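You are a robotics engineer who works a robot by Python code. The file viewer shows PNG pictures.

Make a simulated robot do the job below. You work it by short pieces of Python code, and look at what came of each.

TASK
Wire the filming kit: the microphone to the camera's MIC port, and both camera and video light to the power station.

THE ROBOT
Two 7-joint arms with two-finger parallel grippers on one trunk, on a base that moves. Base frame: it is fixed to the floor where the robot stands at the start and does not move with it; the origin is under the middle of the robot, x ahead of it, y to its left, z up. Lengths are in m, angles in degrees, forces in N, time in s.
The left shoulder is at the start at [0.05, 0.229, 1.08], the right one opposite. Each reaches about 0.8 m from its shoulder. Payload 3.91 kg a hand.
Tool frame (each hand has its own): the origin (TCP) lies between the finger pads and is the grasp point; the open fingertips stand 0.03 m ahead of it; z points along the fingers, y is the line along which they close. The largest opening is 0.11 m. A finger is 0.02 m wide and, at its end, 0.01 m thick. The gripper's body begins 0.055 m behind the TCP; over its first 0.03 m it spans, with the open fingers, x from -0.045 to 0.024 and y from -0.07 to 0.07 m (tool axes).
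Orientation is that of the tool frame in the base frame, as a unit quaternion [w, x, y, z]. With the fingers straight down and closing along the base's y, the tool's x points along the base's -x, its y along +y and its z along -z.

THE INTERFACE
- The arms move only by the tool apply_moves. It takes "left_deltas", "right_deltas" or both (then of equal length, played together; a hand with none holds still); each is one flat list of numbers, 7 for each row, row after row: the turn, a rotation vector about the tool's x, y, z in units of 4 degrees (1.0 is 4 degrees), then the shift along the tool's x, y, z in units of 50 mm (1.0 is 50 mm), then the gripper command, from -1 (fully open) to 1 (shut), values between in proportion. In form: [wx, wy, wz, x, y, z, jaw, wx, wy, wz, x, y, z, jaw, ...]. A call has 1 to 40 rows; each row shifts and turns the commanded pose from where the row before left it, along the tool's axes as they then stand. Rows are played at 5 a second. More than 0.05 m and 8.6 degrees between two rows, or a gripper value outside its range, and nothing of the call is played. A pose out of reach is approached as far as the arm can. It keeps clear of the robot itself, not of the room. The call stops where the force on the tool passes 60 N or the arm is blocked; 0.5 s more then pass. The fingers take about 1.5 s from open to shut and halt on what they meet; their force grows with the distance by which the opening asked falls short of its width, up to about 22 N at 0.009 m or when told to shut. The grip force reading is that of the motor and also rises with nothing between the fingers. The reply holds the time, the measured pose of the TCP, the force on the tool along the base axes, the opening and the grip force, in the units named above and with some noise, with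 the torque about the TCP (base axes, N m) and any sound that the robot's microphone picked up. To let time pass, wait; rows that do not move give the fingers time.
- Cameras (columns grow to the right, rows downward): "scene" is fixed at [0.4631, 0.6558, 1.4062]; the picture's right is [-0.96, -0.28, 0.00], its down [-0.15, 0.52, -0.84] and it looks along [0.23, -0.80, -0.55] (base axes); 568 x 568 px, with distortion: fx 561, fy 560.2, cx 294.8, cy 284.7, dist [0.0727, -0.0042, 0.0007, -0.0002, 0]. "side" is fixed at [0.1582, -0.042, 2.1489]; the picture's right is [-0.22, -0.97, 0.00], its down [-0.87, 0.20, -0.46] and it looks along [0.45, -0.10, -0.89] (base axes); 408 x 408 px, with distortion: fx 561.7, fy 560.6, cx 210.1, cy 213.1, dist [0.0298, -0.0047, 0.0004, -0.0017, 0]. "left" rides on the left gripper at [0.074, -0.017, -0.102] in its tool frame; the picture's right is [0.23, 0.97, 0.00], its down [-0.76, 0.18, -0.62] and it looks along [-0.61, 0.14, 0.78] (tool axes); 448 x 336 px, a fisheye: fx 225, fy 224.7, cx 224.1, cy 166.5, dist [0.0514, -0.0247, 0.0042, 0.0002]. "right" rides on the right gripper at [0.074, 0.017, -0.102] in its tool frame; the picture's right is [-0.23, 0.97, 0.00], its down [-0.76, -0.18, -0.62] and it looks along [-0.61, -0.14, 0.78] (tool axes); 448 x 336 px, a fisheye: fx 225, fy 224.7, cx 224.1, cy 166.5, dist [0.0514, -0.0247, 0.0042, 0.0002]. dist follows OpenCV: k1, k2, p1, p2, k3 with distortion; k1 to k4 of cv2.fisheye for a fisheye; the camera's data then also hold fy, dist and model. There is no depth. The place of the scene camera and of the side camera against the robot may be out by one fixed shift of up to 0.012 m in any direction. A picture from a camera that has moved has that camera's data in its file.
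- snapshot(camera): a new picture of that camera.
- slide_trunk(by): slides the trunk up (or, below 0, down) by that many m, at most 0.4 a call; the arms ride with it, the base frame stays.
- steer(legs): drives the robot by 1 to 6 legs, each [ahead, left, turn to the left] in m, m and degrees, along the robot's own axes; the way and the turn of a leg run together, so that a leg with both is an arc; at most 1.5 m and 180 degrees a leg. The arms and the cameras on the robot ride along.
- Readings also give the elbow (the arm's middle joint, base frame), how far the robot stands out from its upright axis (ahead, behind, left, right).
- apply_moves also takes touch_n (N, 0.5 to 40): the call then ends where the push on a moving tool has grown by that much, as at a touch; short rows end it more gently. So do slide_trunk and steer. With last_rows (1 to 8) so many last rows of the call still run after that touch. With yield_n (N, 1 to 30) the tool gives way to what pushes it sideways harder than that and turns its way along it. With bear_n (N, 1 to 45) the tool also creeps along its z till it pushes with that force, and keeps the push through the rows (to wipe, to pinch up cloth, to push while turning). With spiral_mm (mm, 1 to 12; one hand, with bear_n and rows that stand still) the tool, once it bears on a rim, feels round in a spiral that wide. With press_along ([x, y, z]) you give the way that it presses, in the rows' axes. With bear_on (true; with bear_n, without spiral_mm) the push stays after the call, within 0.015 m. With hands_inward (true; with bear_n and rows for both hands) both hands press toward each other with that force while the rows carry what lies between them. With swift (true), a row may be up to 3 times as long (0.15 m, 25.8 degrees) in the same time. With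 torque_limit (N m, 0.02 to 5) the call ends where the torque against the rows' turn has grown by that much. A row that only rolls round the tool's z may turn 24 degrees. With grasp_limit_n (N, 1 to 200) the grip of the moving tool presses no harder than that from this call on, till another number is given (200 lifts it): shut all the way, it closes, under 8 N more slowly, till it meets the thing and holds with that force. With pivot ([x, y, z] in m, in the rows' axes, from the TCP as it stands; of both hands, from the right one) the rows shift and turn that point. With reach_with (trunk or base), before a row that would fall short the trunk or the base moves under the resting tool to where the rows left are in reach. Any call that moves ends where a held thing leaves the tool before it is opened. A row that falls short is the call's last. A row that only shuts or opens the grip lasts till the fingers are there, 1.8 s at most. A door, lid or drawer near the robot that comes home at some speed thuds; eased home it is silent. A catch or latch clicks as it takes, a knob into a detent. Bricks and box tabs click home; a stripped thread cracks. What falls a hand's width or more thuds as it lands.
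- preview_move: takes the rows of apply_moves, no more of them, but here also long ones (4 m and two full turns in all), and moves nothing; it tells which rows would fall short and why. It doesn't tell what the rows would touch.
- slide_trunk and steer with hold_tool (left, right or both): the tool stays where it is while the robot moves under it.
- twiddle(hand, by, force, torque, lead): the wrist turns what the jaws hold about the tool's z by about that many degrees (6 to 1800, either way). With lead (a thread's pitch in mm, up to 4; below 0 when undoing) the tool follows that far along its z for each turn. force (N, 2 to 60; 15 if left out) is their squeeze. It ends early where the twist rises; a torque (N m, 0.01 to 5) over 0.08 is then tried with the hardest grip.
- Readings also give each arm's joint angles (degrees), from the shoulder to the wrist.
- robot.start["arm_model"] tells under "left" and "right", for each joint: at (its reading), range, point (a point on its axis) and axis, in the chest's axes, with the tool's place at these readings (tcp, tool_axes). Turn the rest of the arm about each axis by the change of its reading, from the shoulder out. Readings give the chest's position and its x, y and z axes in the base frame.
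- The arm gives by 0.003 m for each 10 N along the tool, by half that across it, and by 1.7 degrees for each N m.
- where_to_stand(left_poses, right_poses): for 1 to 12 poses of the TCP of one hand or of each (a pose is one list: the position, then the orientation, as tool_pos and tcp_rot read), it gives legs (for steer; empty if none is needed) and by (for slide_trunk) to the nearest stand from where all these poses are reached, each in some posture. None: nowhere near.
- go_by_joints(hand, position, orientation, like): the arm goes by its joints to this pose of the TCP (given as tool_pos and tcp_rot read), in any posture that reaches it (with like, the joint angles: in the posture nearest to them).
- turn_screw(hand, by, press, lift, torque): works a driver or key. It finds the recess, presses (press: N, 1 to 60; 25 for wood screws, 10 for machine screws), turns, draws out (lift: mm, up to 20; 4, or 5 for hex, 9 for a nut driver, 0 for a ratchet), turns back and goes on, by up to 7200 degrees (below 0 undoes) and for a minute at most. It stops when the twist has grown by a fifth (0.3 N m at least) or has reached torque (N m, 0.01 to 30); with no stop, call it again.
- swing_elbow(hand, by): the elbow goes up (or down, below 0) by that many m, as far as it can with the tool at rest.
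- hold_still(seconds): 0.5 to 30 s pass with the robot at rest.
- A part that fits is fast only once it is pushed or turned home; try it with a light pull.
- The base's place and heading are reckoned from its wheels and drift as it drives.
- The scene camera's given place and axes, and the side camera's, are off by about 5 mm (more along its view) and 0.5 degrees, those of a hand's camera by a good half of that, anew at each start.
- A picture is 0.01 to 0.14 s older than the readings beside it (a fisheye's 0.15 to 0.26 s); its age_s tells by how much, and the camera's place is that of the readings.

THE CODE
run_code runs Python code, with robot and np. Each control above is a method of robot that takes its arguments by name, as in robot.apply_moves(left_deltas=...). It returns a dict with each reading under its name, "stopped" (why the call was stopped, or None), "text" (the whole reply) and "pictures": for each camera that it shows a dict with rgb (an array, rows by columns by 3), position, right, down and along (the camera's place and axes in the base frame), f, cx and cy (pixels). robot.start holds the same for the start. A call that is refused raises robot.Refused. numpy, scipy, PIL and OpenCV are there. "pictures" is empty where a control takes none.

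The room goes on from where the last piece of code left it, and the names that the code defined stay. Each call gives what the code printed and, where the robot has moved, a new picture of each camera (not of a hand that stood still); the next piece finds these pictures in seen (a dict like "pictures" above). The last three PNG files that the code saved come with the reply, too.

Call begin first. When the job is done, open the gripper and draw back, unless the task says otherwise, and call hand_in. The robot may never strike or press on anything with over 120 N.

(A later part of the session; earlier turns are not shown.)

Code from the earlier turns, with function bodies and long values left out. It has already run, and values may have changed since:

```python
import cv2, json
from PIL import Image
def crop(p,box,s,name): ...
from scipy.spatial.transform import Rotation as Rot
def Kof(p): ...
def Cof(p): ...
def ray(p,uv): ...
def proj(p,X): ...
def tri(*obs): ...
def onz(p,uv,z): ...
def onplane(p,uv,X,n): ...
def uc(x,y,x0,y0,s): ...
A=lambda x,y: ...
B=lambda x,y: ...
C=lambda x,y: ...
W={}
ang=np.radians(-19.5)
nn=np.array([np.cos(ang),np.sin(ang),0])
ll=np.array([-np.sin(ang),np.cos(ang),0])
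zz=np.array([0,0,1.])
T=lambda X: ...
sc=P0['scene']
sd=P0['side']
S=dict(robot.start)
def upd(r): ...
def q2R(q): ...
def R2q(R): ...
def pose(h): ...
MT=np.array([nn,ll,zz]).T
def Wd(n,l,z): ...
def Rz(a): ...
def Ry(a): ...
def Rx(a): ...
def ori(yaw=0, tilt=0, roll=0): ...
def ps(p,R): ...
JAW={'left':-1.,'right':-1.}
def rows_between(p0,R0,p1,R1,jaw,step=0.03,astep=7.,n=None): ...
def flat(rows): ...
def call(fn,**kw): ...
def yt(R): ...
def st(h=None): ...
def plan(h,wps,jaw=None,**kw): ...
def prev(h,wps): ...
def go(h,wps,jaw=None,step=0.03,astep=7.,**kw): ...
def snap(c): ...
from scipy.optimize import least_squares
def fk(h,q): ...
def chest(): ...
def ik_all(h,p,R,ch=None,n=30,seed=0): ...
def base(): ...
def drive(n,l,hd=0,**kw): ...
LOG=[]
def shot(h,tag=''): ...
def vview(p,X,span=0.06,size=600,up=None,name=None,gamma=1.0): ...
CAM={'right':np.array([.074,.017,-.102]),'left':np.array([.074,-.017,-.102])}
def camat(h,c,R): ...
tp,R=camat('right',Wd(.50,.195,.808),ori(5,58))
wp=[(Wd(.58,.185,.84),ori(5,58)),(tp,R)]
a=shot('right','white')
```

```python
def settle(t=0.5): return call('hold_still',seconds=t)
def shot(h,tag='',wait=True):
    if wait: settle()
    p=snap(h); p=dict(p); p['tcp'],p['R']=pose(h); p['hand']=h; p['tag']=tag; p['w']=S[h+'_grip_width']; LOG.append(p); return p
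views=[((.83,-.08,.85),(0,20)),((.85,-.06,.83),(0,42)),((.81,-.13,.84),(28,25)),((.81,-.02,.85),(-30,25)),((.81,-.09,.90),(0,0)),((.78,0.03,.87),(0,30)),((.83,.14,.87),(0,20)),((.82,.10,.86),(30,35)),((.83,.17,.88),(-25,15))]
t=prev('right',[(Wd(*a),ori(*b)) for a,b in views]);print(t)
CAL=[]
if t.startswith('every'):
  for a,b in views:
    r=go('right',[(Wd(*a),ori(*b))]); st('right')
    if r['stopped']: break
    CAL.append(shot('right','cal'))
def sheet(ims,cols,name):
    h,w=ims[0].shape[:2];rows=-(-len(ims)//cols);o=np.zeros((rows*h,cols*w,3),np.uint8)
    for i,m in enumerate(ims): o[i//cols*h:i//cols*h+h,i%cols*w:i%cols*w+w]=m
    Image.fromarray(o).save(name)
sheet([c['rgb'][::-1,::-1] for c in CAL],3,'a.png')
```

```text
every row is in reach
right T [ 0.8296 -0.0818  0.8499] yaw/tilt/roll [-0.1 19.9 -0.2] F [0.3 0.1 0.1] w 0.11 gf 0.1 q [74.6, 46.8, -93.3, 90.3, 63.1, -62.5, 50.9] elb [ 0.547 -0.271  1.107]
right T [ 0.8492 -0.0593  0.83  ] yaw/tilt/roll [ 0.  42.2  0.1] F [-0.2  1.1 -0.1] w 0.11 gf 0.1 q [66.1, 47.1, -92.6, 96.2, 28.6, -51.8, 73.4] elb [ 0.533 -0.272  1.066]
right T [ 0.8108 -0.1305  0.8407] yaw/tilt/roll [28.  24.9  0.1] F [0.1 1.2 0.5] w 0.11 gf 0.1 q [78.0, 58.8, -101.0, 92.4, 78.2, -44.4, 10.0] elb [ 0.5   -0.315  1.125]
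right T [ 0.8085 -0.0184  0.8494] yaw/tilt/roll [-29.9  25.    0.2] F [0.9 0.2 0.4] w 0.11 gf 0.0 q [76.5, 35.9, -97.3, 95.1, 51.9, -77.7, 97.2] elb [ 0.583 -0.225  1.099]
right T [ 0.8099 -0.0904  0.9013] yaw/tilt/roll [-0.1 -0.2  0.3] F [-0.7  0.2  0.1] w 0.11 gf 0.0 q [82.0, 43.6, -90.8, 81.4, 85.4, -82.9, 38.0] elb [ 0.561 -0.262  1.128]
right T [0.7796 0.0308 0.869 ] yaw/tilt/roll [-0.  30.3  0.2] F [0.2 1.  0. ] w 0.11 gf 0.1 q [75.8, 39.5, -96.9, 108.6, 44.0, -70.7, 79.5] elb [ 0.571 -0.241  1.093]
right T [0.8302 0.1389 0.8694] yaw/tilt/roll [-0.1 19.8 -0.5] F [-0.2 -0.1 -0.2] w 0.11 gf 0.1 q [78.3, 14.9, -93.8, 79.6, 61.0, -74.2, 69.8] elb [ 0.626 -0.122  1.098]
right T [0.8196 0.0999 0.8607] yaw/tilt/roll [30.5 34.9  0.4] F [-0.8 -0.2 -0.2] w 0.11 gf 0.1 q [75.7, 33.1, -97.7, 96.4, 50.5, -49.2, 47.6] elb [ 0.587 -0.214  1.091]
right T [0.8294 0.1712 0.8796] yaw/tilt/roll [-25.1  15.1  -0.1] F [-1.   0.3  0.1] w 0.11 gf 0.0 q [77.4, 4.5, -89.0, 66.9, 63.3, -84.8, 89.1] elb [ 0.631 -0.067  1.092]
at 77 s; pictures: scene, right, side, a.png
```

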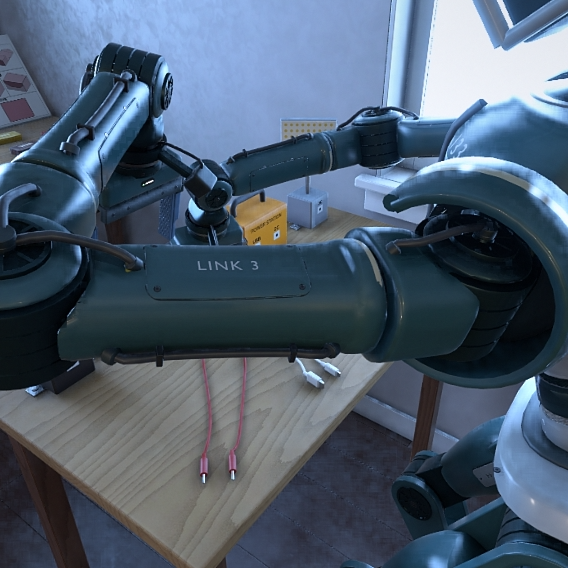

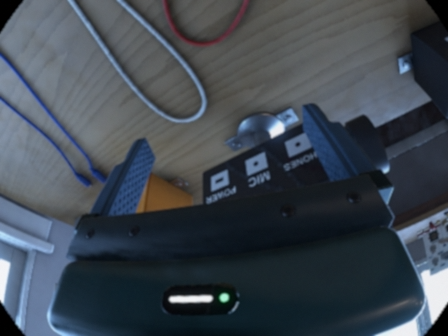

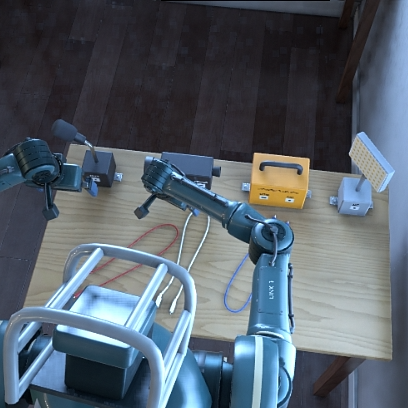

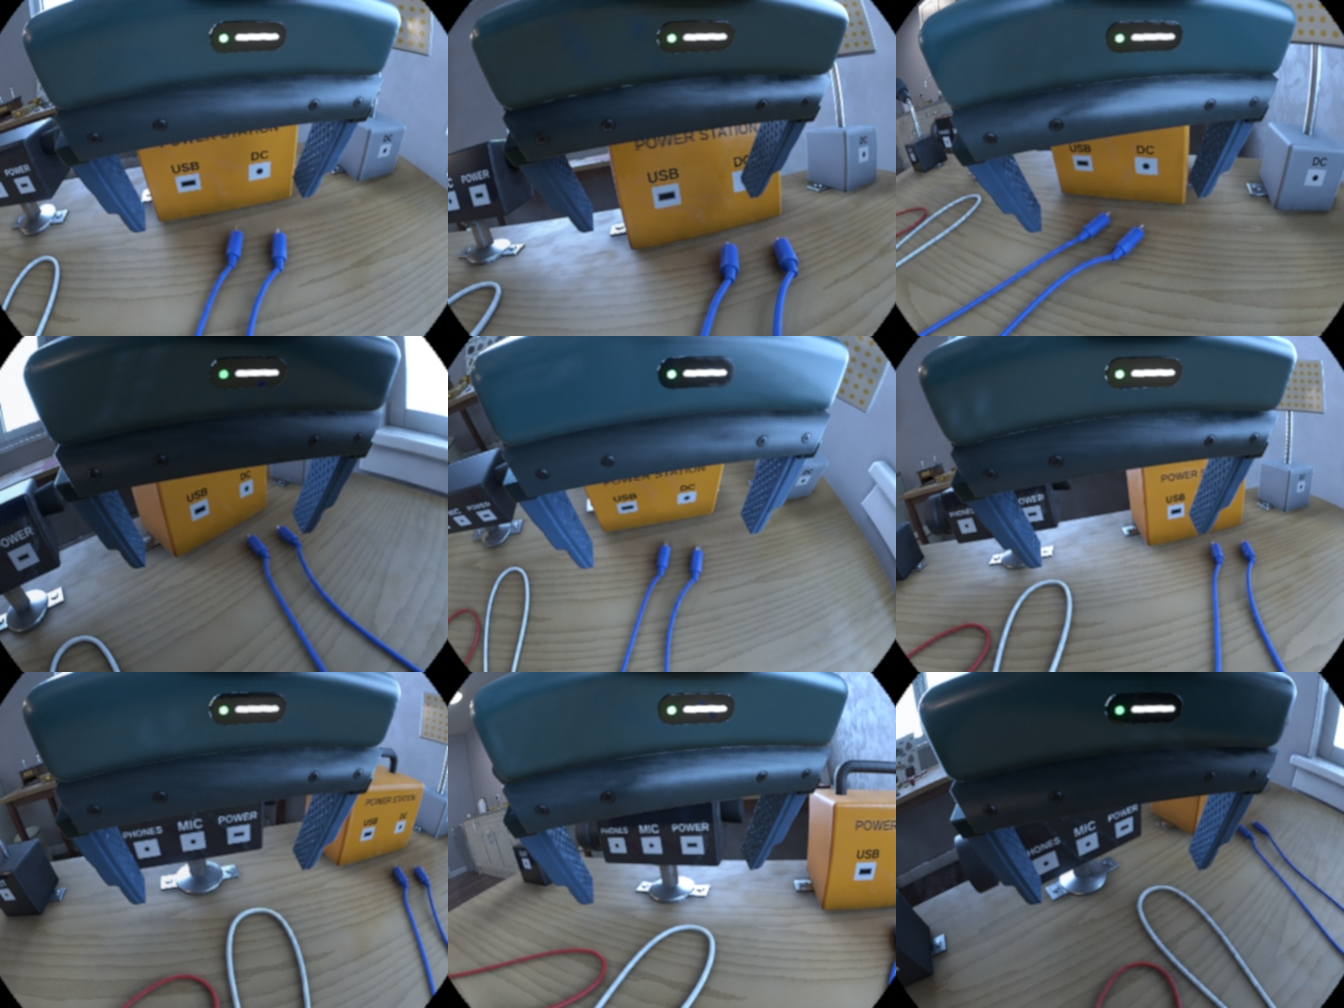

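```python
print('michead',T(tri((sc,A(20,500)),(sd,C(150,88)))[0]))
print('panel',[T(tri((sc,a),(sd,b))[0]) for a,b in [((281,119),C(1315,90)),((336,119),C(1445,240)),((335,157),C(1398,328)),((281,156),C(1278,178))]])
go('right',[(Wd(.76,.05,.93),ori(0,20)),(Wd(.72,-.08,.98),ori(0,20))]); st('right')
views=[((.78,.39,.90),(0,20)),((.82,.40,.84),(0,25)),((.81,.36,.84),(25,35)),((.80,.43,.85),(-30,25)),((.79,.29,.88),(0,10)),((.83,.17,.87),(0,20)),((.82,.22,.86),(-35,35)),((.82,.14,.88),(20,20)),((.82,.08,.86),(-40,30))]
t=prev('left',[(Wd(*a),ori(*b)) for a,b in views]);print(t)
CALL=[]
if t.startswith('every'):
  for a,b in views:
    r=go('left',[(Wd(*a),ori(*b))]); st('left')
    if r['stopped']: break
    CALL.append(shot('left','cal'))
  sheet([c['rgb'][::-1,::-1] for c in CALL],3,'a.png')
```

```text
michead [0.9507 0.4652 0.9681]
panel [array([ 0.9984, -0.2556,  1.0201]), array([ 0.8983, -0.3309,  1.0196]), array([ 0.8911, -0.3262,  0.9312]), array([ 0.994 , -0.2515,  0.9334])]
right T [ 0.7193 -0.08    0.9799] yaw/tilt/roll [-0.1 20.   0.5] F [ 0.4  0.4 -0.3] w 0.11 gf 0.0 q [84.5, 63.6, -84.4, 122.8, 71.3, -81.4, 60.1] elb [ 0.483 -0.324  1.151]
every row is in reach
left T [0.7786 0.3911 0.8985] yaw/tilt/roll [-0.4 20.1  0. ] F [-0.1 -0.  -0.5] w 0.1098 gf 0.1 q [82.7, 51.2, -96.7, 107.2, 63.9, -69.1, 61.7] elb [0.537 0.63  1.134]
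left T [0.8216 0.4012 0.8397] yaw/tilt/roll [ 0.2 24.8  0.2] F [ 0.4  0.  -0.2] w 0.1098 gf 0.0 q [77.1, 46.5, -99.6, 95.6, 56.0, -58.6, 61.5] elb [0.552 0.609 1.108]
left T [0.8089 0.3585 0.8406] yaw/tilt/roll [25.1 35.2 -0.1] F [0.5 0.2 0.5] w 0.1098 gf 0.1 q [73.6, 36.7, -99.0, 99.6, 37.2, -77.9, 100.6] elb [0.578 0.568 1.08 ]
left T [0.8    0.4293 0.849 ] yaw/tilt/roll [-30.2  25.2  -0.2] F [1.  0.1 0.1] w 0.1098 gf 0.0 q [81.8, 56.6, -105.1, 97.4, 74.9, -44.4, 16.9] elb [0.512 0.65  1.131]
left T [0.7898 0.2917 0.8797] yaw/tilt/roll [ 0.2  9.8 -0.1] F [-0.4  0.3 -0.2] w 0.1098 gf 0.0 q [86.9, 30.5, -102.8, 91.9, 77.7, -71.4, 65.0] elb [0.605 0.537 1.143]
left T [0.8298 0.1687 0.8701] yaw/tilt/roll [ 0.2 19.6  0.4] F [ 0.4 -0.1  0.7] w 0.1098 gf 0.0 q [83.7, 8.8, -102.8, 74.9, 67.9, -68.8, 73.4] elb [0.633 0.428 1.13 ]
left T [0.8203 0.2205 0.8591] yaw/tilt/roll [-35.   35.3   0.4] F [-0.7 -0.5  1.1] w 0.1098 gf 0.1 q [83.0, 29.3, -108.3, 94.3, 53.6, -41.8, 49.2] elb [0.605 0.535 1.124]
left T [0.8199 0.1408 0.8806] yaw/tilt/roll [20.  19.8 -0.1] F [1.  0.6 0.1] w 0.1098 gf 0.0 q [81.8, 1.5, -98.3, 69.5, 65.0, -79.4, 92.9] elb [0.633 0.387 1.12 ]
left T [0.8202 0.0784 0.8603] yaw/tilt/roll [-40.2  30.3   0. ] F [-0.7 -1.  -0.6] w 0.1098 gf 0.0 q [79.9, 5.2, -102.5, 74.1, 63.8, -49.6, 40.5] elb [0.633 0.406 1.106]
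at 100 s; pictures: scene, right, left, side, a.png
```

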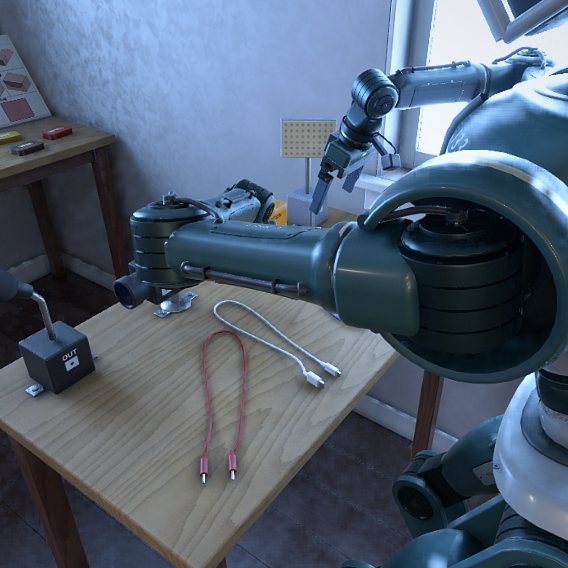

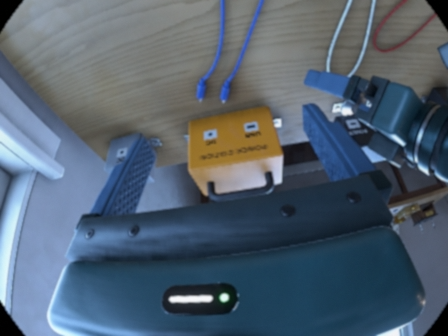

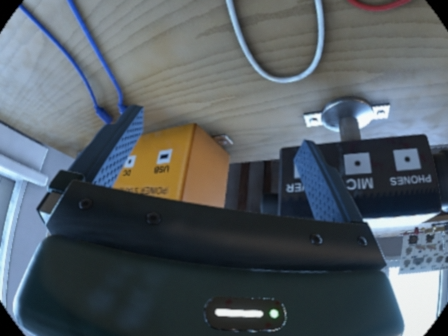

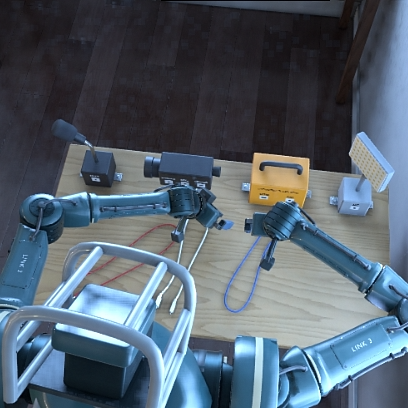

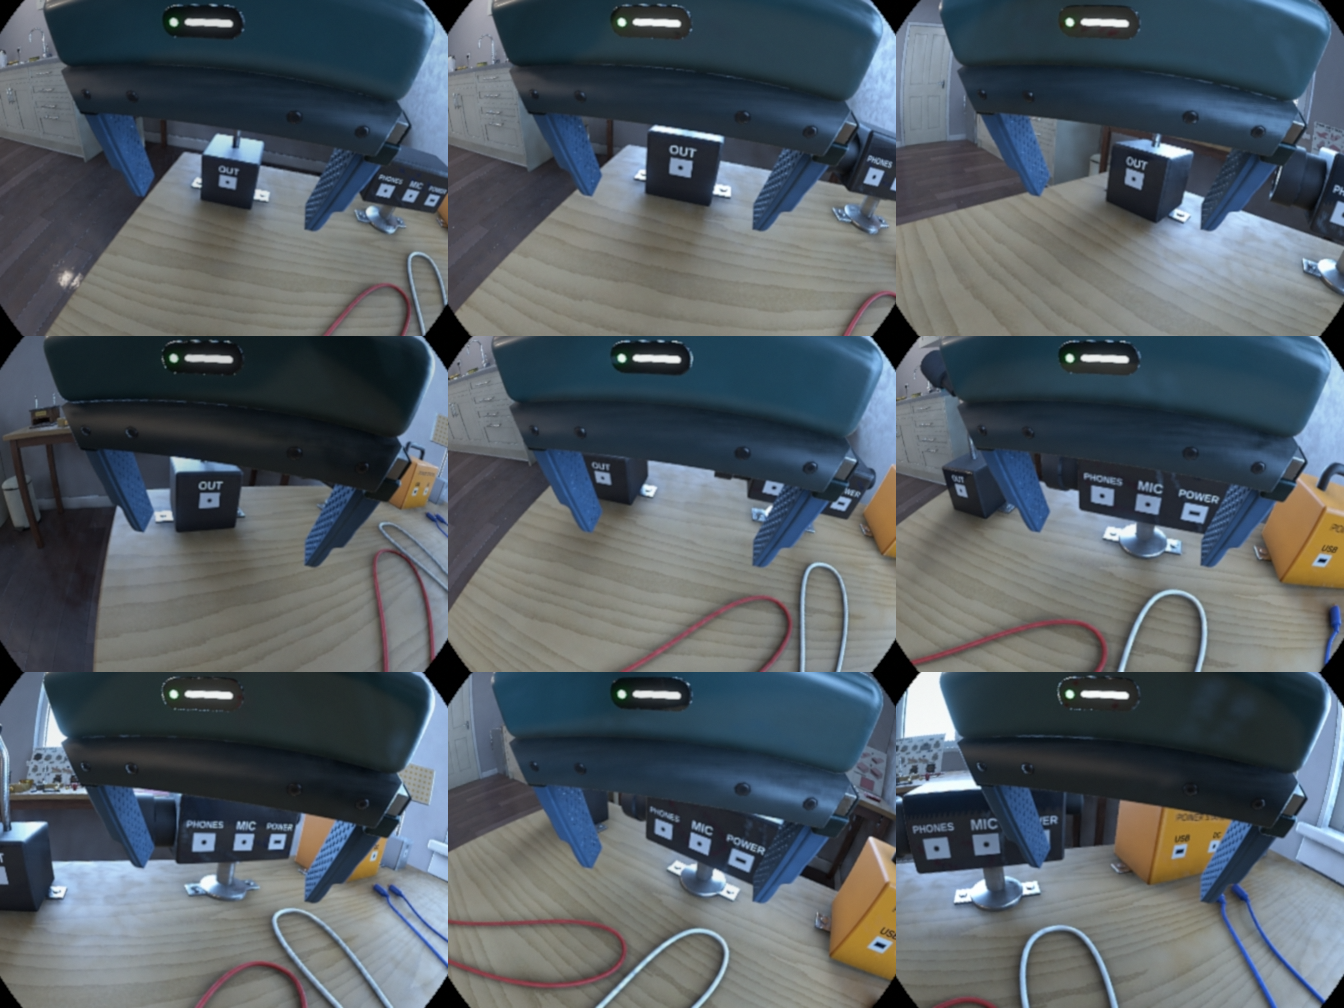

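```python
from scipy.special import erf
PORT={k:W[k].copy() for k in ['OUT','PHONES','MIC','POWER','USB','DC','LDC']}
def rect(p,X,span=.044,size=88):
    g=(np.arange(size)-(size-1)/2)*span/size;U,V=np.meshgrid(g,g)
    P=X-U[...,None]*ll-V[...,None]*zz
    uv=proj(p,P.reshape(-1,3)).reshape(size,size,2).astype(np.float32)
    return cv2.remap(p['rgb'],uv[...,0],uv[...,1],cv2.INTER_CUBIC),U*1000,V*1000,uv
HOLE={'OUT':(2,2),'PHONES':(2,2),'MIC':(2,2),'POWER':(4.6,1.6),'USB':(6.3,2.6),'DC':(2.8,2.8),'LDC':(2.8,2.8)}
def bx(x,a,s): return .5*(erf((x+a)/s/1.414)-erf((x-a)/s/1.414))
def fitport(p,k,X=None):
    X=PORT[k] if X is None else X
    im,U,V,uv=rect(p,X);c=uv[44,44]
    if not(8<c[0]<440 and 8<c[1]<328): return None
    g=im[...,2].astype(np.float32);hw,hh=HOLE[k]
    def model(q,U,V):
        x=U-q[0];y=V-q[1]
        return q[2]+q[3]*bx(x,q[7],q[5])*bx(y,q[8],q[6])-q[4]*bx(x,hw,q[5])*bx(y,hh,q[6])
    t=model([0,0,0,1,1,1,1,11,10],U,V)[20:68,18:70].astype(np.float32)
    m=cv2.matchTemplate(g,t,cv2.TM_CCOEFF_NORMED);_,mx,_,lo=cv2.minMaxLoc(m)
    x0=(lo[0]-18)*.5;y0=(lo[1]-20)*.5
    mask=(abs(U-x0)<14)&(V-y0>-11.5)&(V-y0<13)
    s=least_squares(lambda q:model(q,U[mask],V[mask])-g[mask],[x0,y0,g[mask].min(),np.ptp(g[mask]),np.ptp(g[mask]),1,1,11,10])
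    q=s.x;rms=np.sqrt(np.mean(s.fun**2))/abs(q[3])
    Xc=X-q[0]/1000*ll-q[1]/1000*zz
    return dict(uv=proj(p,Xc),q=q,rms=rms,ncc=mx,im=im,X=Xc)
OBS=[];ims=[]
for i,p in enumerate(CAL+CALL):
    for k in PORT:
        f=fitport(p,k)
        if f and f['ncc']>(0.5 if k=='LDC' else 0.72) and f['rms']<(0.25 if k=='LDC' else .12) and np.linalg.norm(PORT[k]-p['position'])<.3:
            OBS.append((p,k,f['uv']));print(i,k,f['q'].round(1),round(f['rms'],3),round(f['ncc'],2))
            im=cv2.resize(f['im'],None,fx=2,fy=2,interpolation=cv2.INTER_CUBIC);cv2.circle(im,(int(round(87.5+f['q'][0]*4)),int(round(87.5+f['q'][1]*4))),1,(255,0,0),-1);cv2.putText(im,f'{len(OBS)-1}:{i}',(2,170),0,.5,(0,255,0));ims.append(im)
sheet(ims,9,'a.png')
```

```text
0 POWER [  7.3   7.1  39.  144.4 173.5   1.6   1.3  11.7   9.8] 0.027 0.96
1 POWER [  8.3   5.   35.6 140.  173.    1.4   1.1  11.6   9.7] 0.026 0.96
2 USB [  5.1  10.8  41.1 135.6 168.8   1.7   1.5  11.9  10. ] 0.038 0.88
3 POWER [ 11.4   8.   30.9 105.3 138.6   1.1   1.1  11.7   9.8] 0.043 0.74
7 PHONES [  8.    7.   37.1 144.1 151.6   1.6   1.3  11.5   9.7] 0.032 0.97
7 MIC [  9.    7.7  40.9 150.8 169.8   1.3   1.3  11.5   9.7] 0.027 0.97
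7 POWER [ 10.1   7.1  43.6 153.5 191.9   1.2   1.2  11.6   9.9] 0.038 0.9
10 OUT [ 10.3   4.5  39.4 154.6 171.8   1.    1.1  11.6   9.6] 0.041 0.86
11 OUT [  8.    4.3  37.8 151.2 166.9   1.2   1.1  11.6   9.6] 0.036 0.96
14 PHONES [  9.4   7.3  42.7 157.1 187.5   1.1   1.1  11.7   9.7] 0.032 0.95
16 PHONES [  6.3   8.4  42.1 160.  182.4   1.3   1.3  11.6   9.8] 0.033 0.97
16 MIC [  8.1   8.9  46.2 161.4 185.5   1.    1.1  11.6   9.8] 0.032 0.97
16 POWER [  9.9   8.4  51.  161.7 214.2   1.1   1.2  11.7   9.8] 0.047 0.9
17 PHONES [ 10.1   5.6  39.8 129.3 155.7   1.    0.9  11.7   9.7] 0.028 0.89
at 100 s; pictures: a.png
```

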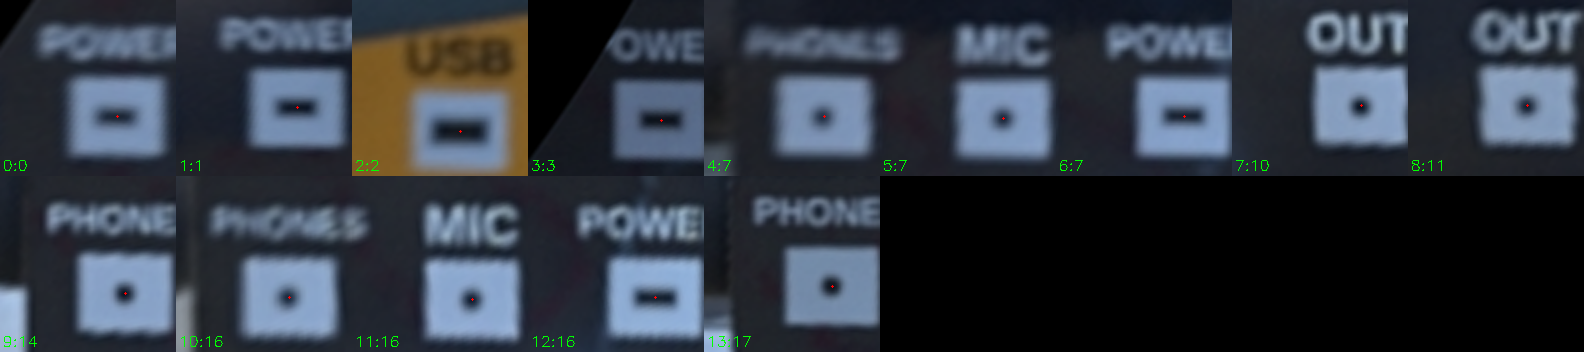

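```python
for k in PORT: PORT[k]=W[k]+Wd(-.004,-.009,-.006)
def collect(pics,show=True):
    O=[];ims=[]
    for i,p in enumerate(pics):
        for k in PORT:
            f=fitport(fix(p),k)
            if f and f['ncc']>(0.5 if k=='LDC' else 0.72) and f['rms']<(0.2 if k=='LDC' else .075) and np.linalg.norm(PORT[k]-p['position'])<.28 and abs(f['q'][7]-11.7)<.8 and abs(f['q'][8]-9.8)<.8:
                O.append((p,k,f['uv']))
                im=cv2.resize(f['im'],None,fx=1.5,fy=1.5,interpolation=cv2.INTER_CUBIC);cv2.circle(im,(int(round(65.5+f['q'][0]*3)),int(round(65.5+f['q'][1]*3))),1,(255,0,0),-1);cv2.putText(im,f'{len(O)-1}:{i}',(2,128),0,.5,(0,255,0));ims.append(im)
    if show: sheet(ims,11,'a.png')
    return O
HE={'left':np.zeros(6),'right':np.zeros(6)}
def fix(p,he=None):
    he=(HE if he is None else he)[p['hand']]
    q=dict(p);Cm=Cof(p)
    q['position']=np.array(p['position'])+p['R']@he[:3]/1000
    Cm=Cm@Rot.from_rotvec(np.radians(he[3:])).as_matrix()
    q['right'],q['down'],q['along']=Cm.T
    return q
def bundle(O):
    ks=sorted({o[1] for o in O});pics=[]
    for o in O:
        if not any(o[0] is x for x in pics): pics.append(o[0])
    idx=[[i for i,x in enumerate(pics) if x is o[0]][0] for o in O]
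    def f(x):
        he={'left':x[:6],'right':x[6:12]};fx=[fix(p,he) for p in pics]
        r=[proj(fx[i],x[12+3*ks.index(k):15+3*ks.index(k)]/1000)-uv for i,(p,k,uv) in zip(idx,O)]
        return np.r_[np.concatenate(r)/.3,x[:12]/np.array([3,3,3,.35,.35,.35]*2)]
    x0=np.r_[HE['left'],HE['right'],np.concatenate([PORT[k]*1000 for k in ks])]
    s=least_squares(f,x0,loss='soft_l1',f_scale=2);x=s.x
    sd_=np.sqrt(np.diag(np.linalg.pinv(s.jac.T@s.jac)))
    HE['left']=x[:6];HE['right']=x[6:12]
    for i,k in enumerate(ks): PORT[k]=x[12+3*i:15+3*i]/1000;print(k,T(PORT[k]),sd_[12+3*i:15+3*i].round(2))
    r=s.fun[:-12].reshape(-1,2)*.3;print(HE,sd_[:12].round(2),'rms',np.sqrt((r**2).mean()));return r
OBS=collect(CAL+CALL);r=bundle(OBS);OBS=collect(CAL+CALL);r=bundle(OBS)
print([(o[1],list(x.round(1))) for o,x in zip(OBS,r) if np.abs(x).max()>.5])
```

```text
DC [ 0.8959 -0.1301  0.8043] [0.66 0.48 1.06]
LDC [ 0.9066 -0.3143  0.793 ] [0.57 0.41 0.82]
MIC [0.9038 0.1545 0.8325] [0.35 0.39 0.89]
OUT [0.9098 0.4045 0.8009] [0.69 0.5  0.96]
PHONES [0.9054 0.1988 0.8322] [0.35 0.41 0.87]
POWER [0.9029 0.1106 0.8325] [0.37 0.37 0.87]
USB [ 0.8988 -0.0601  0.8032] [0.43 0.45 0.83]
{'left': array([ 2.6141, -0.4268,  0.6016, -0.1865, -0.3574,  0.0346]), 'right': array([ 2.0491,  1.0615, -2.2298, -0.1232, -0.0943, -0.0082])} [0.62 0.56 0.81 0.13 0.13 0.05 0.71 0.59 0.83 0.14 0.12 0.07] rms 0.39098649515305445
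DC [ 0.8969 -0.1301  0.8038] [0.5  0.47 0.9 ]
LDC [ 8.245  -5.52   -3.1384] [19.12 16.36 20.4 ]
MIC [0.9039 0.1545 0.8328] [0.35 0.38 0.86]
OUT [0.9097 0.4045 0.8012] [0.69 0.49 0.94]
PHONES [0.9054 0.1988 0.8325] [0.35 0.4  0.85]
POWER [0.9029 0.1106 0.8328] [0.37 0.35 0.84]
USB [ 0.8989 -0.0601  0.8035] [0.42 0.43 0.8 ]
{'left': array([ 2.4596, -0.4235,  0.3536, -0.1832, -0.3585,  0.0381]), 'right': array([ 1.9817,  1.1538, -2.358 , -0.1647, -0.1136, -0.0086])} [0.61 0.55 0.79 0.13 0.13 0.05 0.7  0.58 0.8  0.14 0.12 0.07] rms 0.3971338769181359
[('POWER', [np.float64(0.1), np.float64(-1.2)]), ('USB', [np.float64(0.1), np.float64(-1.5)]), ('DC', [np.float64(0.1), np.float64(-1.3)]), ('POWER', [np.float64(0.5), np.float64(0.3)]), ('USB', [np.float64(-0.5), np.float64(0.3)]), ('POWER', [np.float64(-0.8), np.float64(0.5)]), ('USB', [np.float64(0.6), np.float64(0.3)]), ('DC', [np.float64(0.6), np.float64(0.2)]), ('MIC', [np.float64(0.3), np.float64(-0.7)]), ('POWER', [np.float64(0.5), np.float64(-0.7)]), ('OUT', [np.float64(-0.9), np.float64(-0.1)])]
at 100 s; pictures: a.png
```

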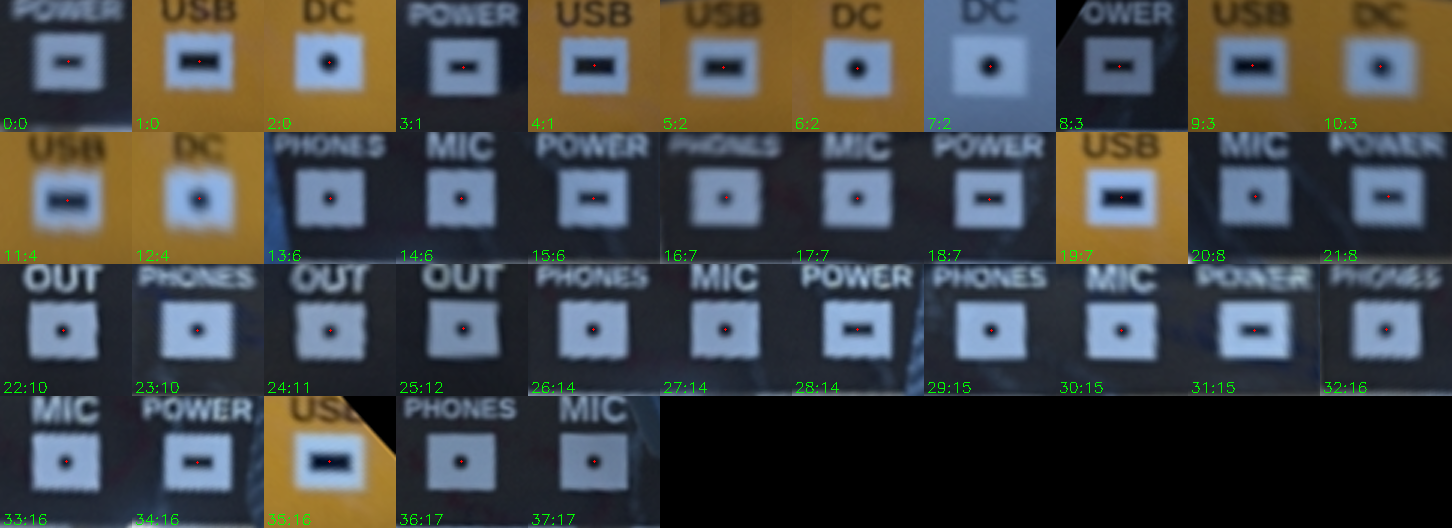

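```python
def setframe(a):
    global ang,nn,ll,MT,HD
    HD=a;ang=np.radians(a); nn=np.array([np.cos(ang),np.sin(ang),0]); ll=np.array([-np.sin(ang),np.cos(ang),0]);MT=np.array([nn,ll,zz]).T
setframe(-20.85)
PORT['LDC']=PORT['DC']+Wd(0,-.175,0)
for k in PORT: print(k,T(PORT[k]))
def jawfor(w): return float(np.clip(1-2*w/0.11,-1,1))
def grip(h,w,n=1,**kw):
    JAW[h]=jawfor(w); return call('apply_moves',**{h+'_deltas':[0,0,0,0,0,0,JAW[h]]*n},**kw)
go('left',[(Wd(.77,.25,.90),ori(0,15)),(Wd(.78,.42,.85),ori(0,0))],jaw=1.); settle()
go('left',[(Wd(.78,.42,.805),ori(0,0))]);settle();st('left')
r=go('left',[(Wd(.78,.42,.775),ori(0,0))],step=.001,touch_n=2);settle();st('left')
a=shot('left','touch');crop(a['rgb'][::-1,::-1],(124,80,324,260),5,'a.png')
```

```text
OUT [0.9    0.4259 0.8012]
PHONES [0.9005 0.22   0.8325]
MIC [0.9    0.1758 0.8328]
POWER [0.9001 0.1319 0.8328]
USB [ 0.9001 -0.039   0.8035]
DC [ 0.8998 -0.109   0.8038]
LDC [ 0.8998 -0.284   0.8038]
left T [0.7801 0.4198 0.8045] yaw/tilt/roll [-0. -0.  0.] F [-0.4 -0.   0.1] w 0.0 gf 17.6 q [77.7, 39.6, -101.5, 81.1, 83.0, -69.4, 42.4] elb [0.557 0.596 1.101]
STOPPED: stopped in row 17 (left hand): the force on the tool changed by as much as was asked; the commanded pose now lies on the row's line, as far along as the tool got
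left T [0.7801 0.42   0.7903] yaw/tilt/roll [-0. -0.  0.] F [-0.1 -1.   0.1] w 0.0 gf 17.4 q [76.0, 38.8, -101.6, 79.5, 82.3, -68.0, 42.0] elb [0.559 0.593 1.096]
at 110 s; pictures: scene, left, side, a.png
```

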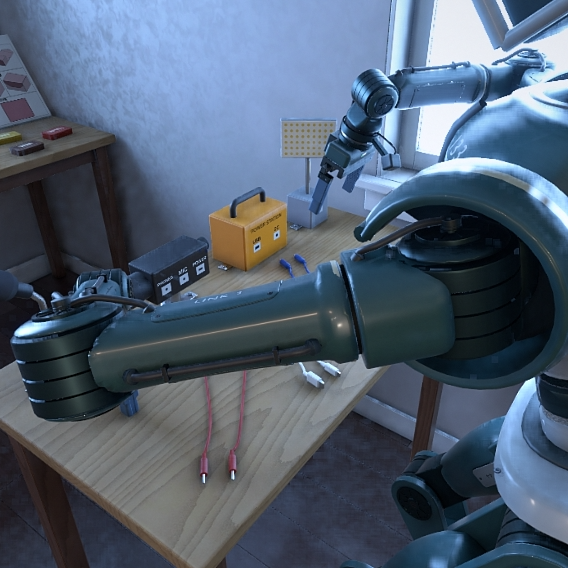

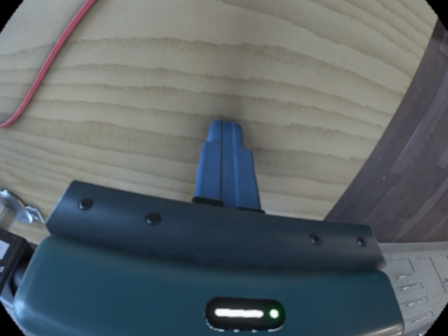

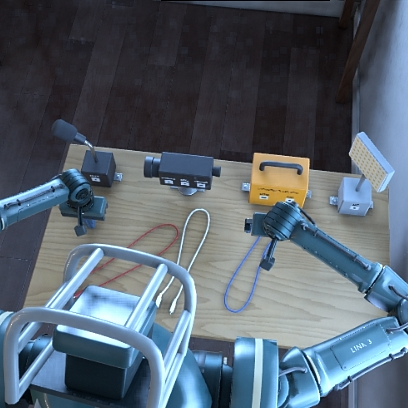

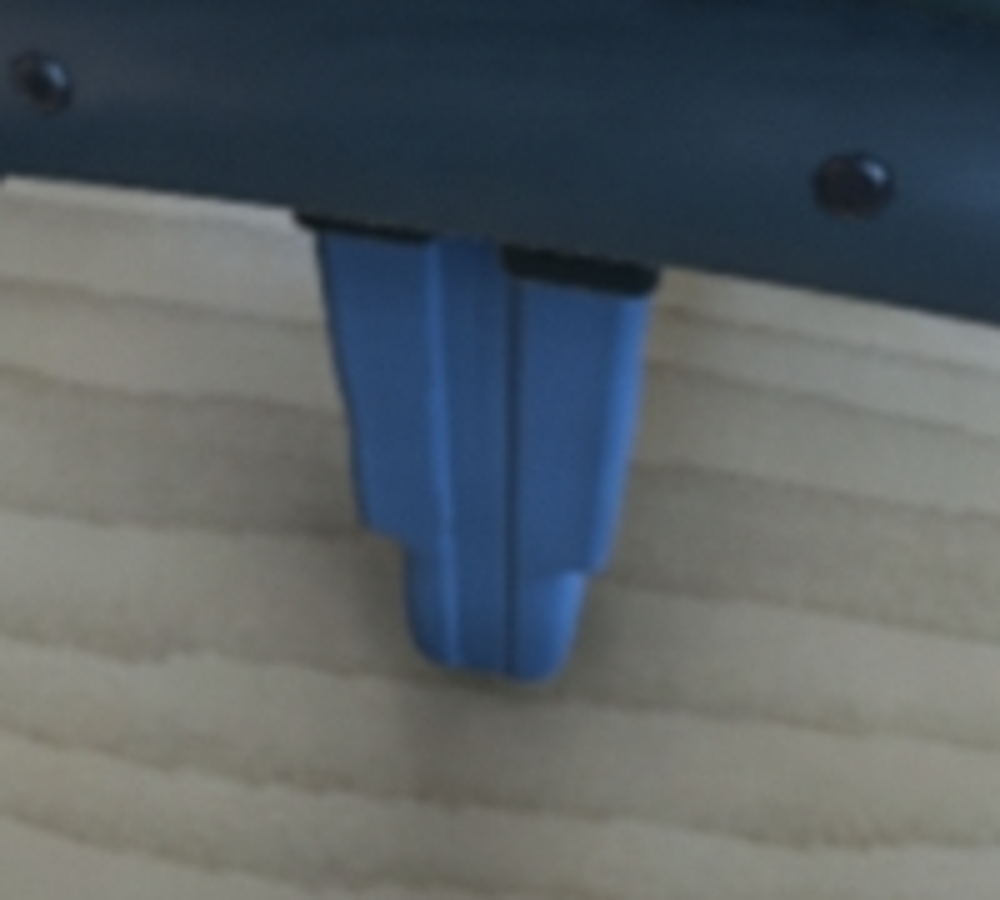

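```python
ZT=0.7598
def ortho(p,n0,n1,l0,l1,z=ZT+.002,res=.0005,name=None,grid=.02,mark=None):
    if 'hand' in p: p=fix(p)
    N=np.arange(n1,n0,-res);Ls=np.arange(l1,l0,-res);LL,NN=np.meshgrid(Ls,N)
    P=NN[...,None]*nn+LL[...,None]*ll+z*zz
    uv=proj(p,P.reshape(-1,3)).reshape(len(N),len(Ls),2).astype(np.float32)
    im=cv2.remap(p['rgb'],uv[...,0],uv[...,1],cv2.INTER_CUBIC).copy()
    if grid:
        for a in np.arange(np.ceil(n0/grid)*grid,n1,grid):
            y=int(round((n1-a)/res));cv2.putText(im,'%.2f'%a,(0,y+4),0,.4,(255,255,0))
            for b in np.arange(np.ceil(l0/grid)*grid,l1,grid):
                cv2.circle(im,(int(round((l1-b)/res)),y),1,(255,255,0),-1)
        for b in np.arange(np.ceil(l0/grid)*grid,l1,grid):
            cv2.putText(im,'%.2f'%b,(int((l1-b)/res)-14,12),0,.4,(255,255,0))
    for m in (mark or []): cv2.drawMarker(im,(int(round((l1-m[1])/res)),int(round((n1-m[0])/res))),(0,255,0),0,10)
    if name: Image.fromarray(im).save(name)
    return im
go('left',[(Wd(.78,.42,.83),ori(0,0)),(Wd(.70,.27,.95),ori(0,-15))],jaw=-1);st('left')
a=shot('left');ortho(a,.5,.92,-.05,.55,name='a.png');
ortho(CALL[5],.76,.92,.06,.30,res=.00025,name='b.png');
```

```text
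left T [0.6996 0.2708 0.9497] yaw/tilt/roll [  0.  -15.    0.1] F [-0.2 -0.6  0.3] w 0.1098 gf 0.1 q [89.4, 26.4, -93.9, 92.3, 102.8, -92.3, 64.5] elb [0.604 0.533 1.158]
at 113 s; pictures: scene, left, side, a.png, b.png
```

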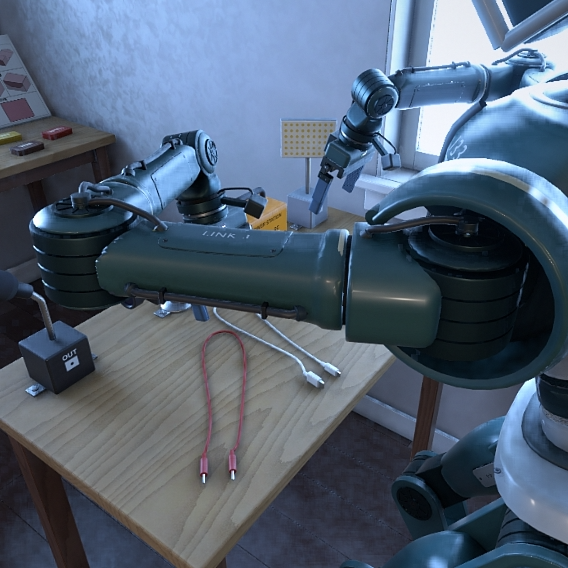

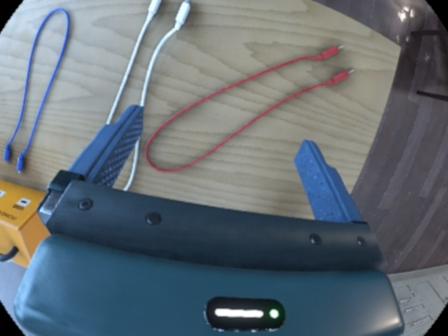

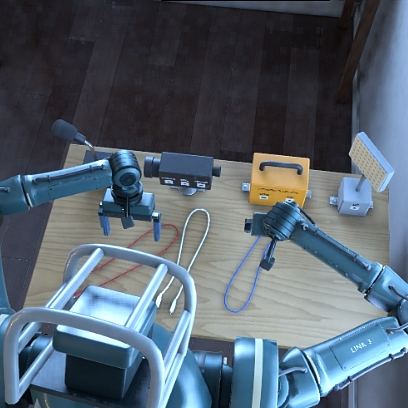

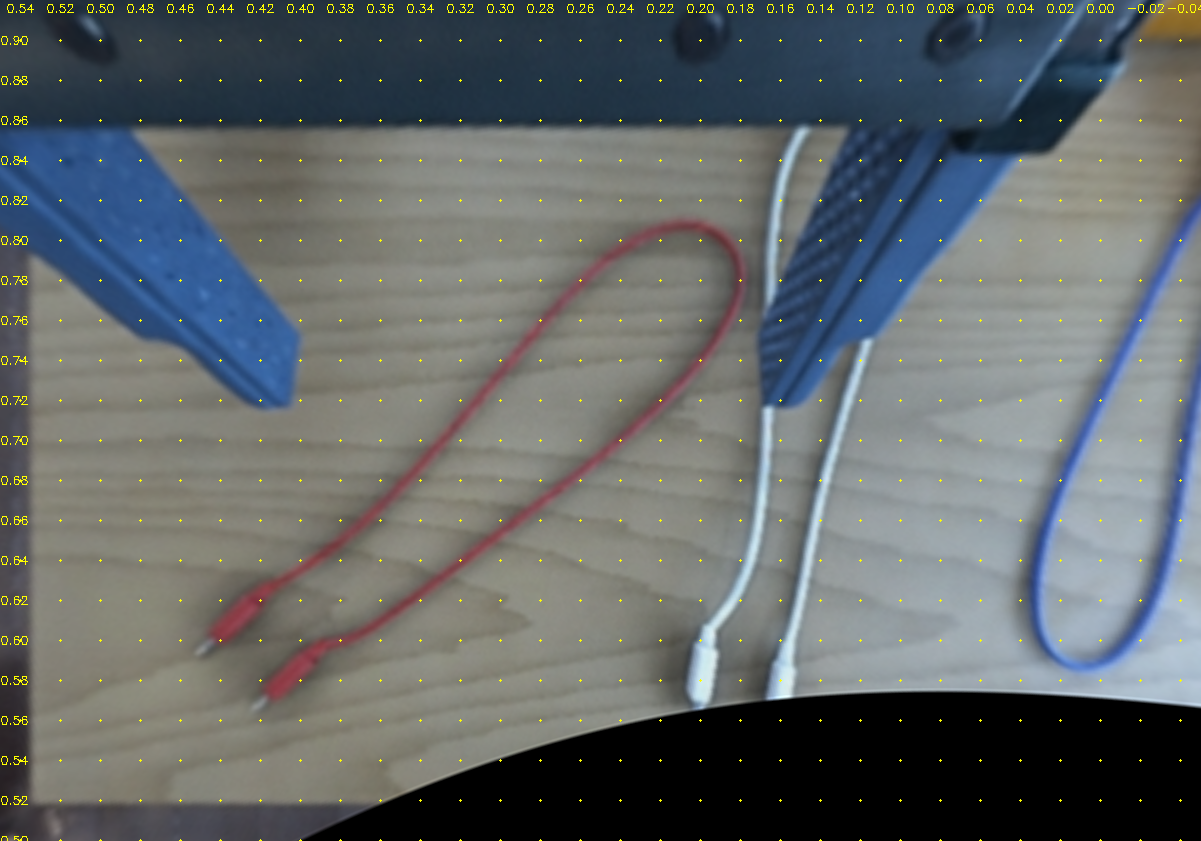

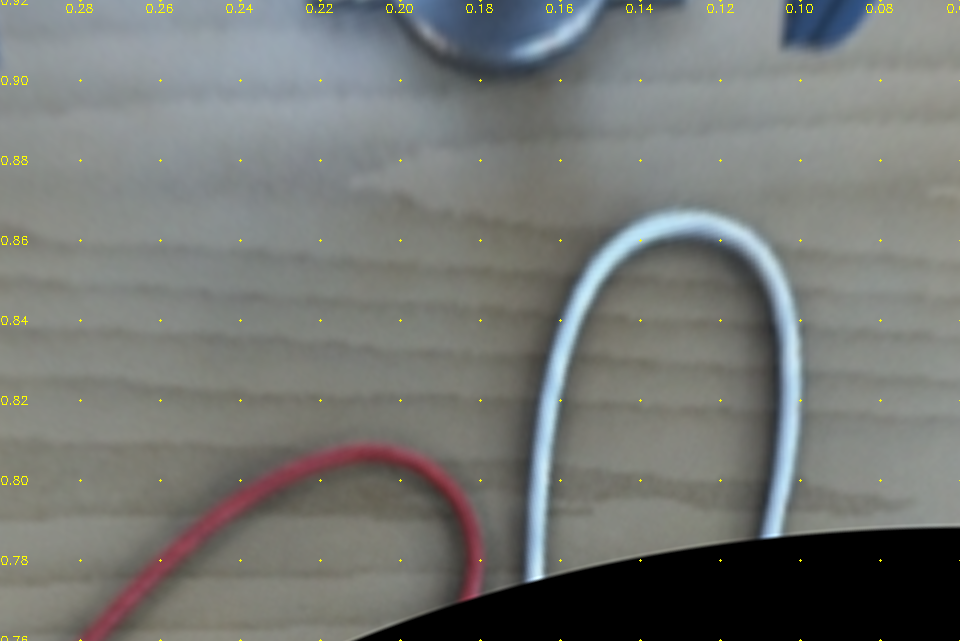

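```python
G=np.array([.8045,.1965])
wp=[(Wd(.78,.22,.90),ori(65,0)),(Wd(*G,.81),ori(65,0))]
path=[(Wd(*G,.79),None),(Wd(.75,.27,.95),None),(Wd(.71,.32,1.14),None),(Wd(.74,.32,1.14),ori(0,0)),(Wd(.80,.31,1.14),ori(-65,0)),(Wd(.65,.31,.96),None),(Wd(.55,.31,.79),None)]
print(prev('left',wp+path))
go('left',wp,jaw=jawfor(.02),touch_n=5);st('left')
a=shot('left');p,R=pose('left');vview(fix(a),p+R@[0,0,.04],.08,700,name='a.png');ortho(a,.76,.85,.14,.26,res=.0002,name='b.png',mark=[G]);
```

```text
every row is in reach
left T [0.8048 0.1969 0.8095] yaw/tilt/roll [65. -0.  0.] F [1.6 0.4 0.3] w 0.0203 gf 0.0 q [78.5, 4.2, -102.8, 58.1, 87.2, -72.6, 119.4] elb [0.619 0.417 1.092]
at 122 s; pictures: scene, left, side, a.png, b.png
```

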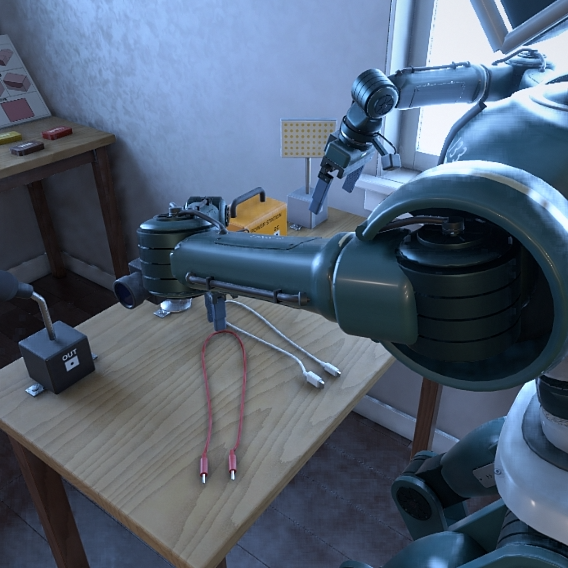

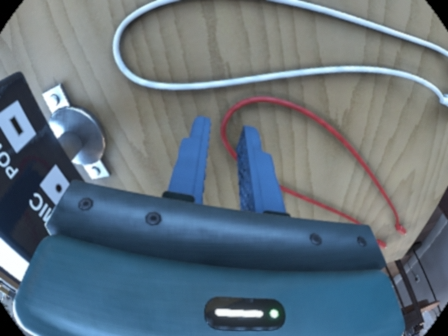

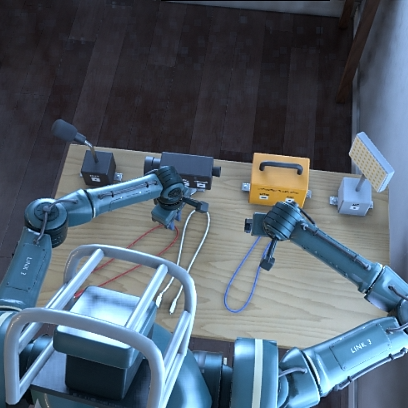

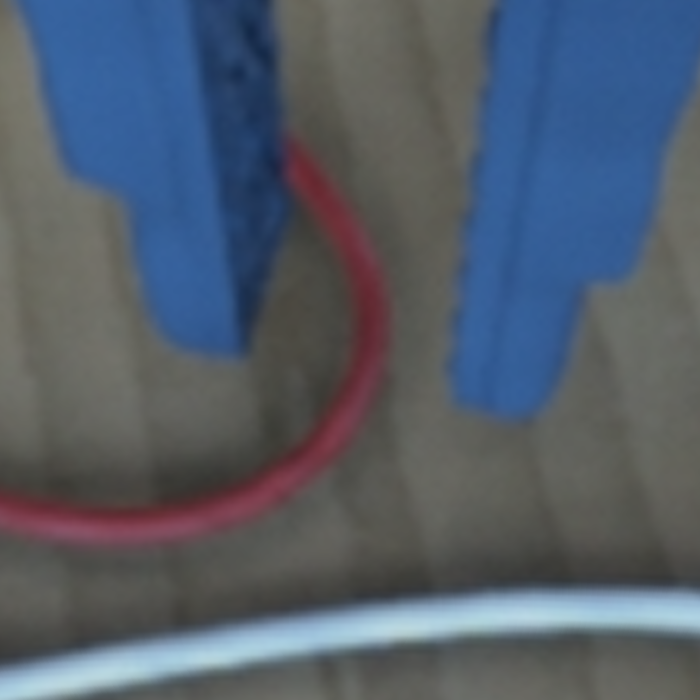

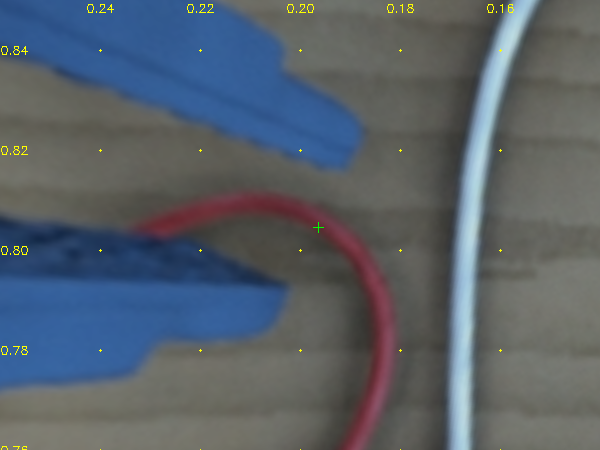

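```python
G=np.array([.8055,.1965])
go('left',[(Wd(*G,.795),ori(63,0))],step=.005,touch_n=3)
go('left',[(Wd(*G,.787),ori(63,0))],step=.001,touch_n=1.5);st('left')
grip('left',0,grasp_limit_n=10);settle();st('left')
go('left',[(Wd(.795,.21,.85),ori(63,0))],step=.01);st('left')
```

```text
STOPPED: stopped in row 9 (left hand): the force on the tool changed by as much as was asked; the commanded pose now lies on the row's line, as far along as the tool got
left T [0.8063 0.1971 0.7901] yaw/tilt/roll [63.  -0.1  0. ] F [0.4 0.4 0.1] w 0.0203 gf 0.1 q [76.2, 2.9, -103.0, 54.8, 86.2, -71.1, 115.8] elb [0.62  0.409 1.079]
left T [0.8063 0.1971 0.7901] yaw/tilt/roll [63.  -0.1  0. ] F [ 0.2 -0.   1.1] w 0.0034 gf 11.2 q [76.2, 2.9, -103.0, 54.8, 86.2, -71.1, 115.9] elb [0.62  0.409 1.079]
left T [0.7962 0.2099 0.8501] yaw/tilt/roll [63.  -0.1  0. ] F [ 1.4  0.8 -1.5] w 0.0034 gf 11.5 q [82.0, 9.6, -100.1, 67.8, 87.0, -76.6, 121.0] elb [0.622 0.446 1.112]
at 129 s; pictures: scene, left, side
```

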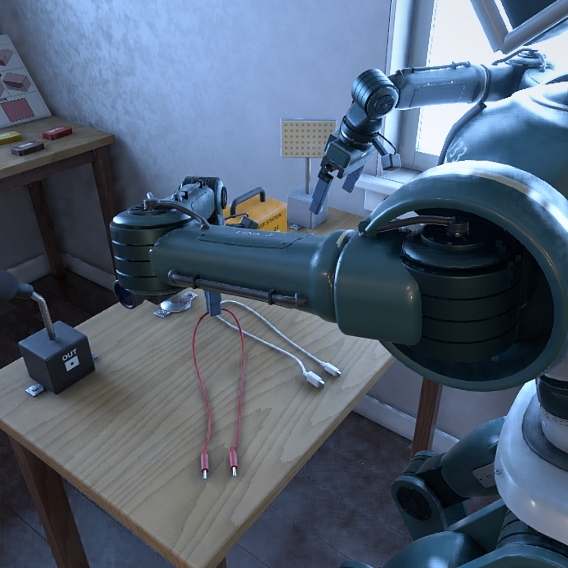

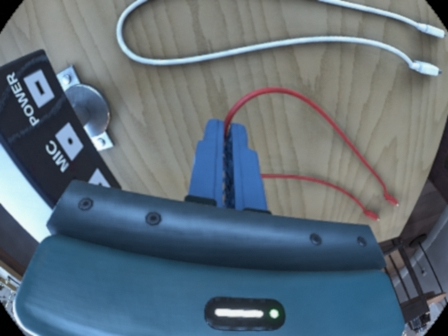

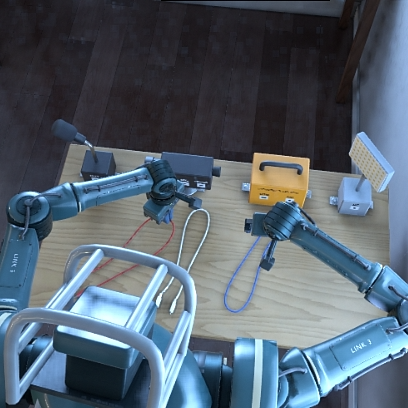

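```python
wp=[(Wd(.72,0.02,.93),ori(70,45))];print(prev('right',wp));go('right',wp);st('right')
go('left',[(Wd(.785,.225,.95),ori(63,0)),(Wd(.75,.27,1.05),None)],step=.015);st('left')
a=shot('right');crop(a['rgb'][::-1,::-1],(0,0,448,336),2,'a.png')
go('left',[(Wd(.72,.31,1.13),None)],step=.015);st('left')
a=shot('right');crop(a['rgb'][::-1,::-1],(0,0,448,336),2,'b.png')
```

```text
every row is in reach
right T [0.7198 0.0205 0.931 ] yaw/tilt/roll [70.2 45.4  0.1] F [-0.4  0.1 -0.1] w 0.11 gf 0.1 q [69.9, 66.0, -85.0, 114.6, 99.1, -39.9, -31.4] elb [ 0.474 -0.323  1.112]
left T [0.7483 0.2712 1.0501] yaw/tilt/roll [62.9 -0.4  0. ] F [-0.6  0.8 -0.1] w 0.0034 gf 11.7 q [101.5, 26.0, -90.7, 90.4, 100.7, -94.2, 126.5] elb [0.597 0.532 1.216]
left T [0.7194 0.3094 1.1311] yaw/tilt/roll [62.9 -0.4  0.2] F [1.1 0.3 1.4] w 0.0034 gf 11.9 q [109.1, 32.5, -86.1, 94.4, 108.0, -102.5, 126.3] elb [0.571 0.561 1.251]
at 139 s; pictures: scene, right, left, side, a.png, b.png
```

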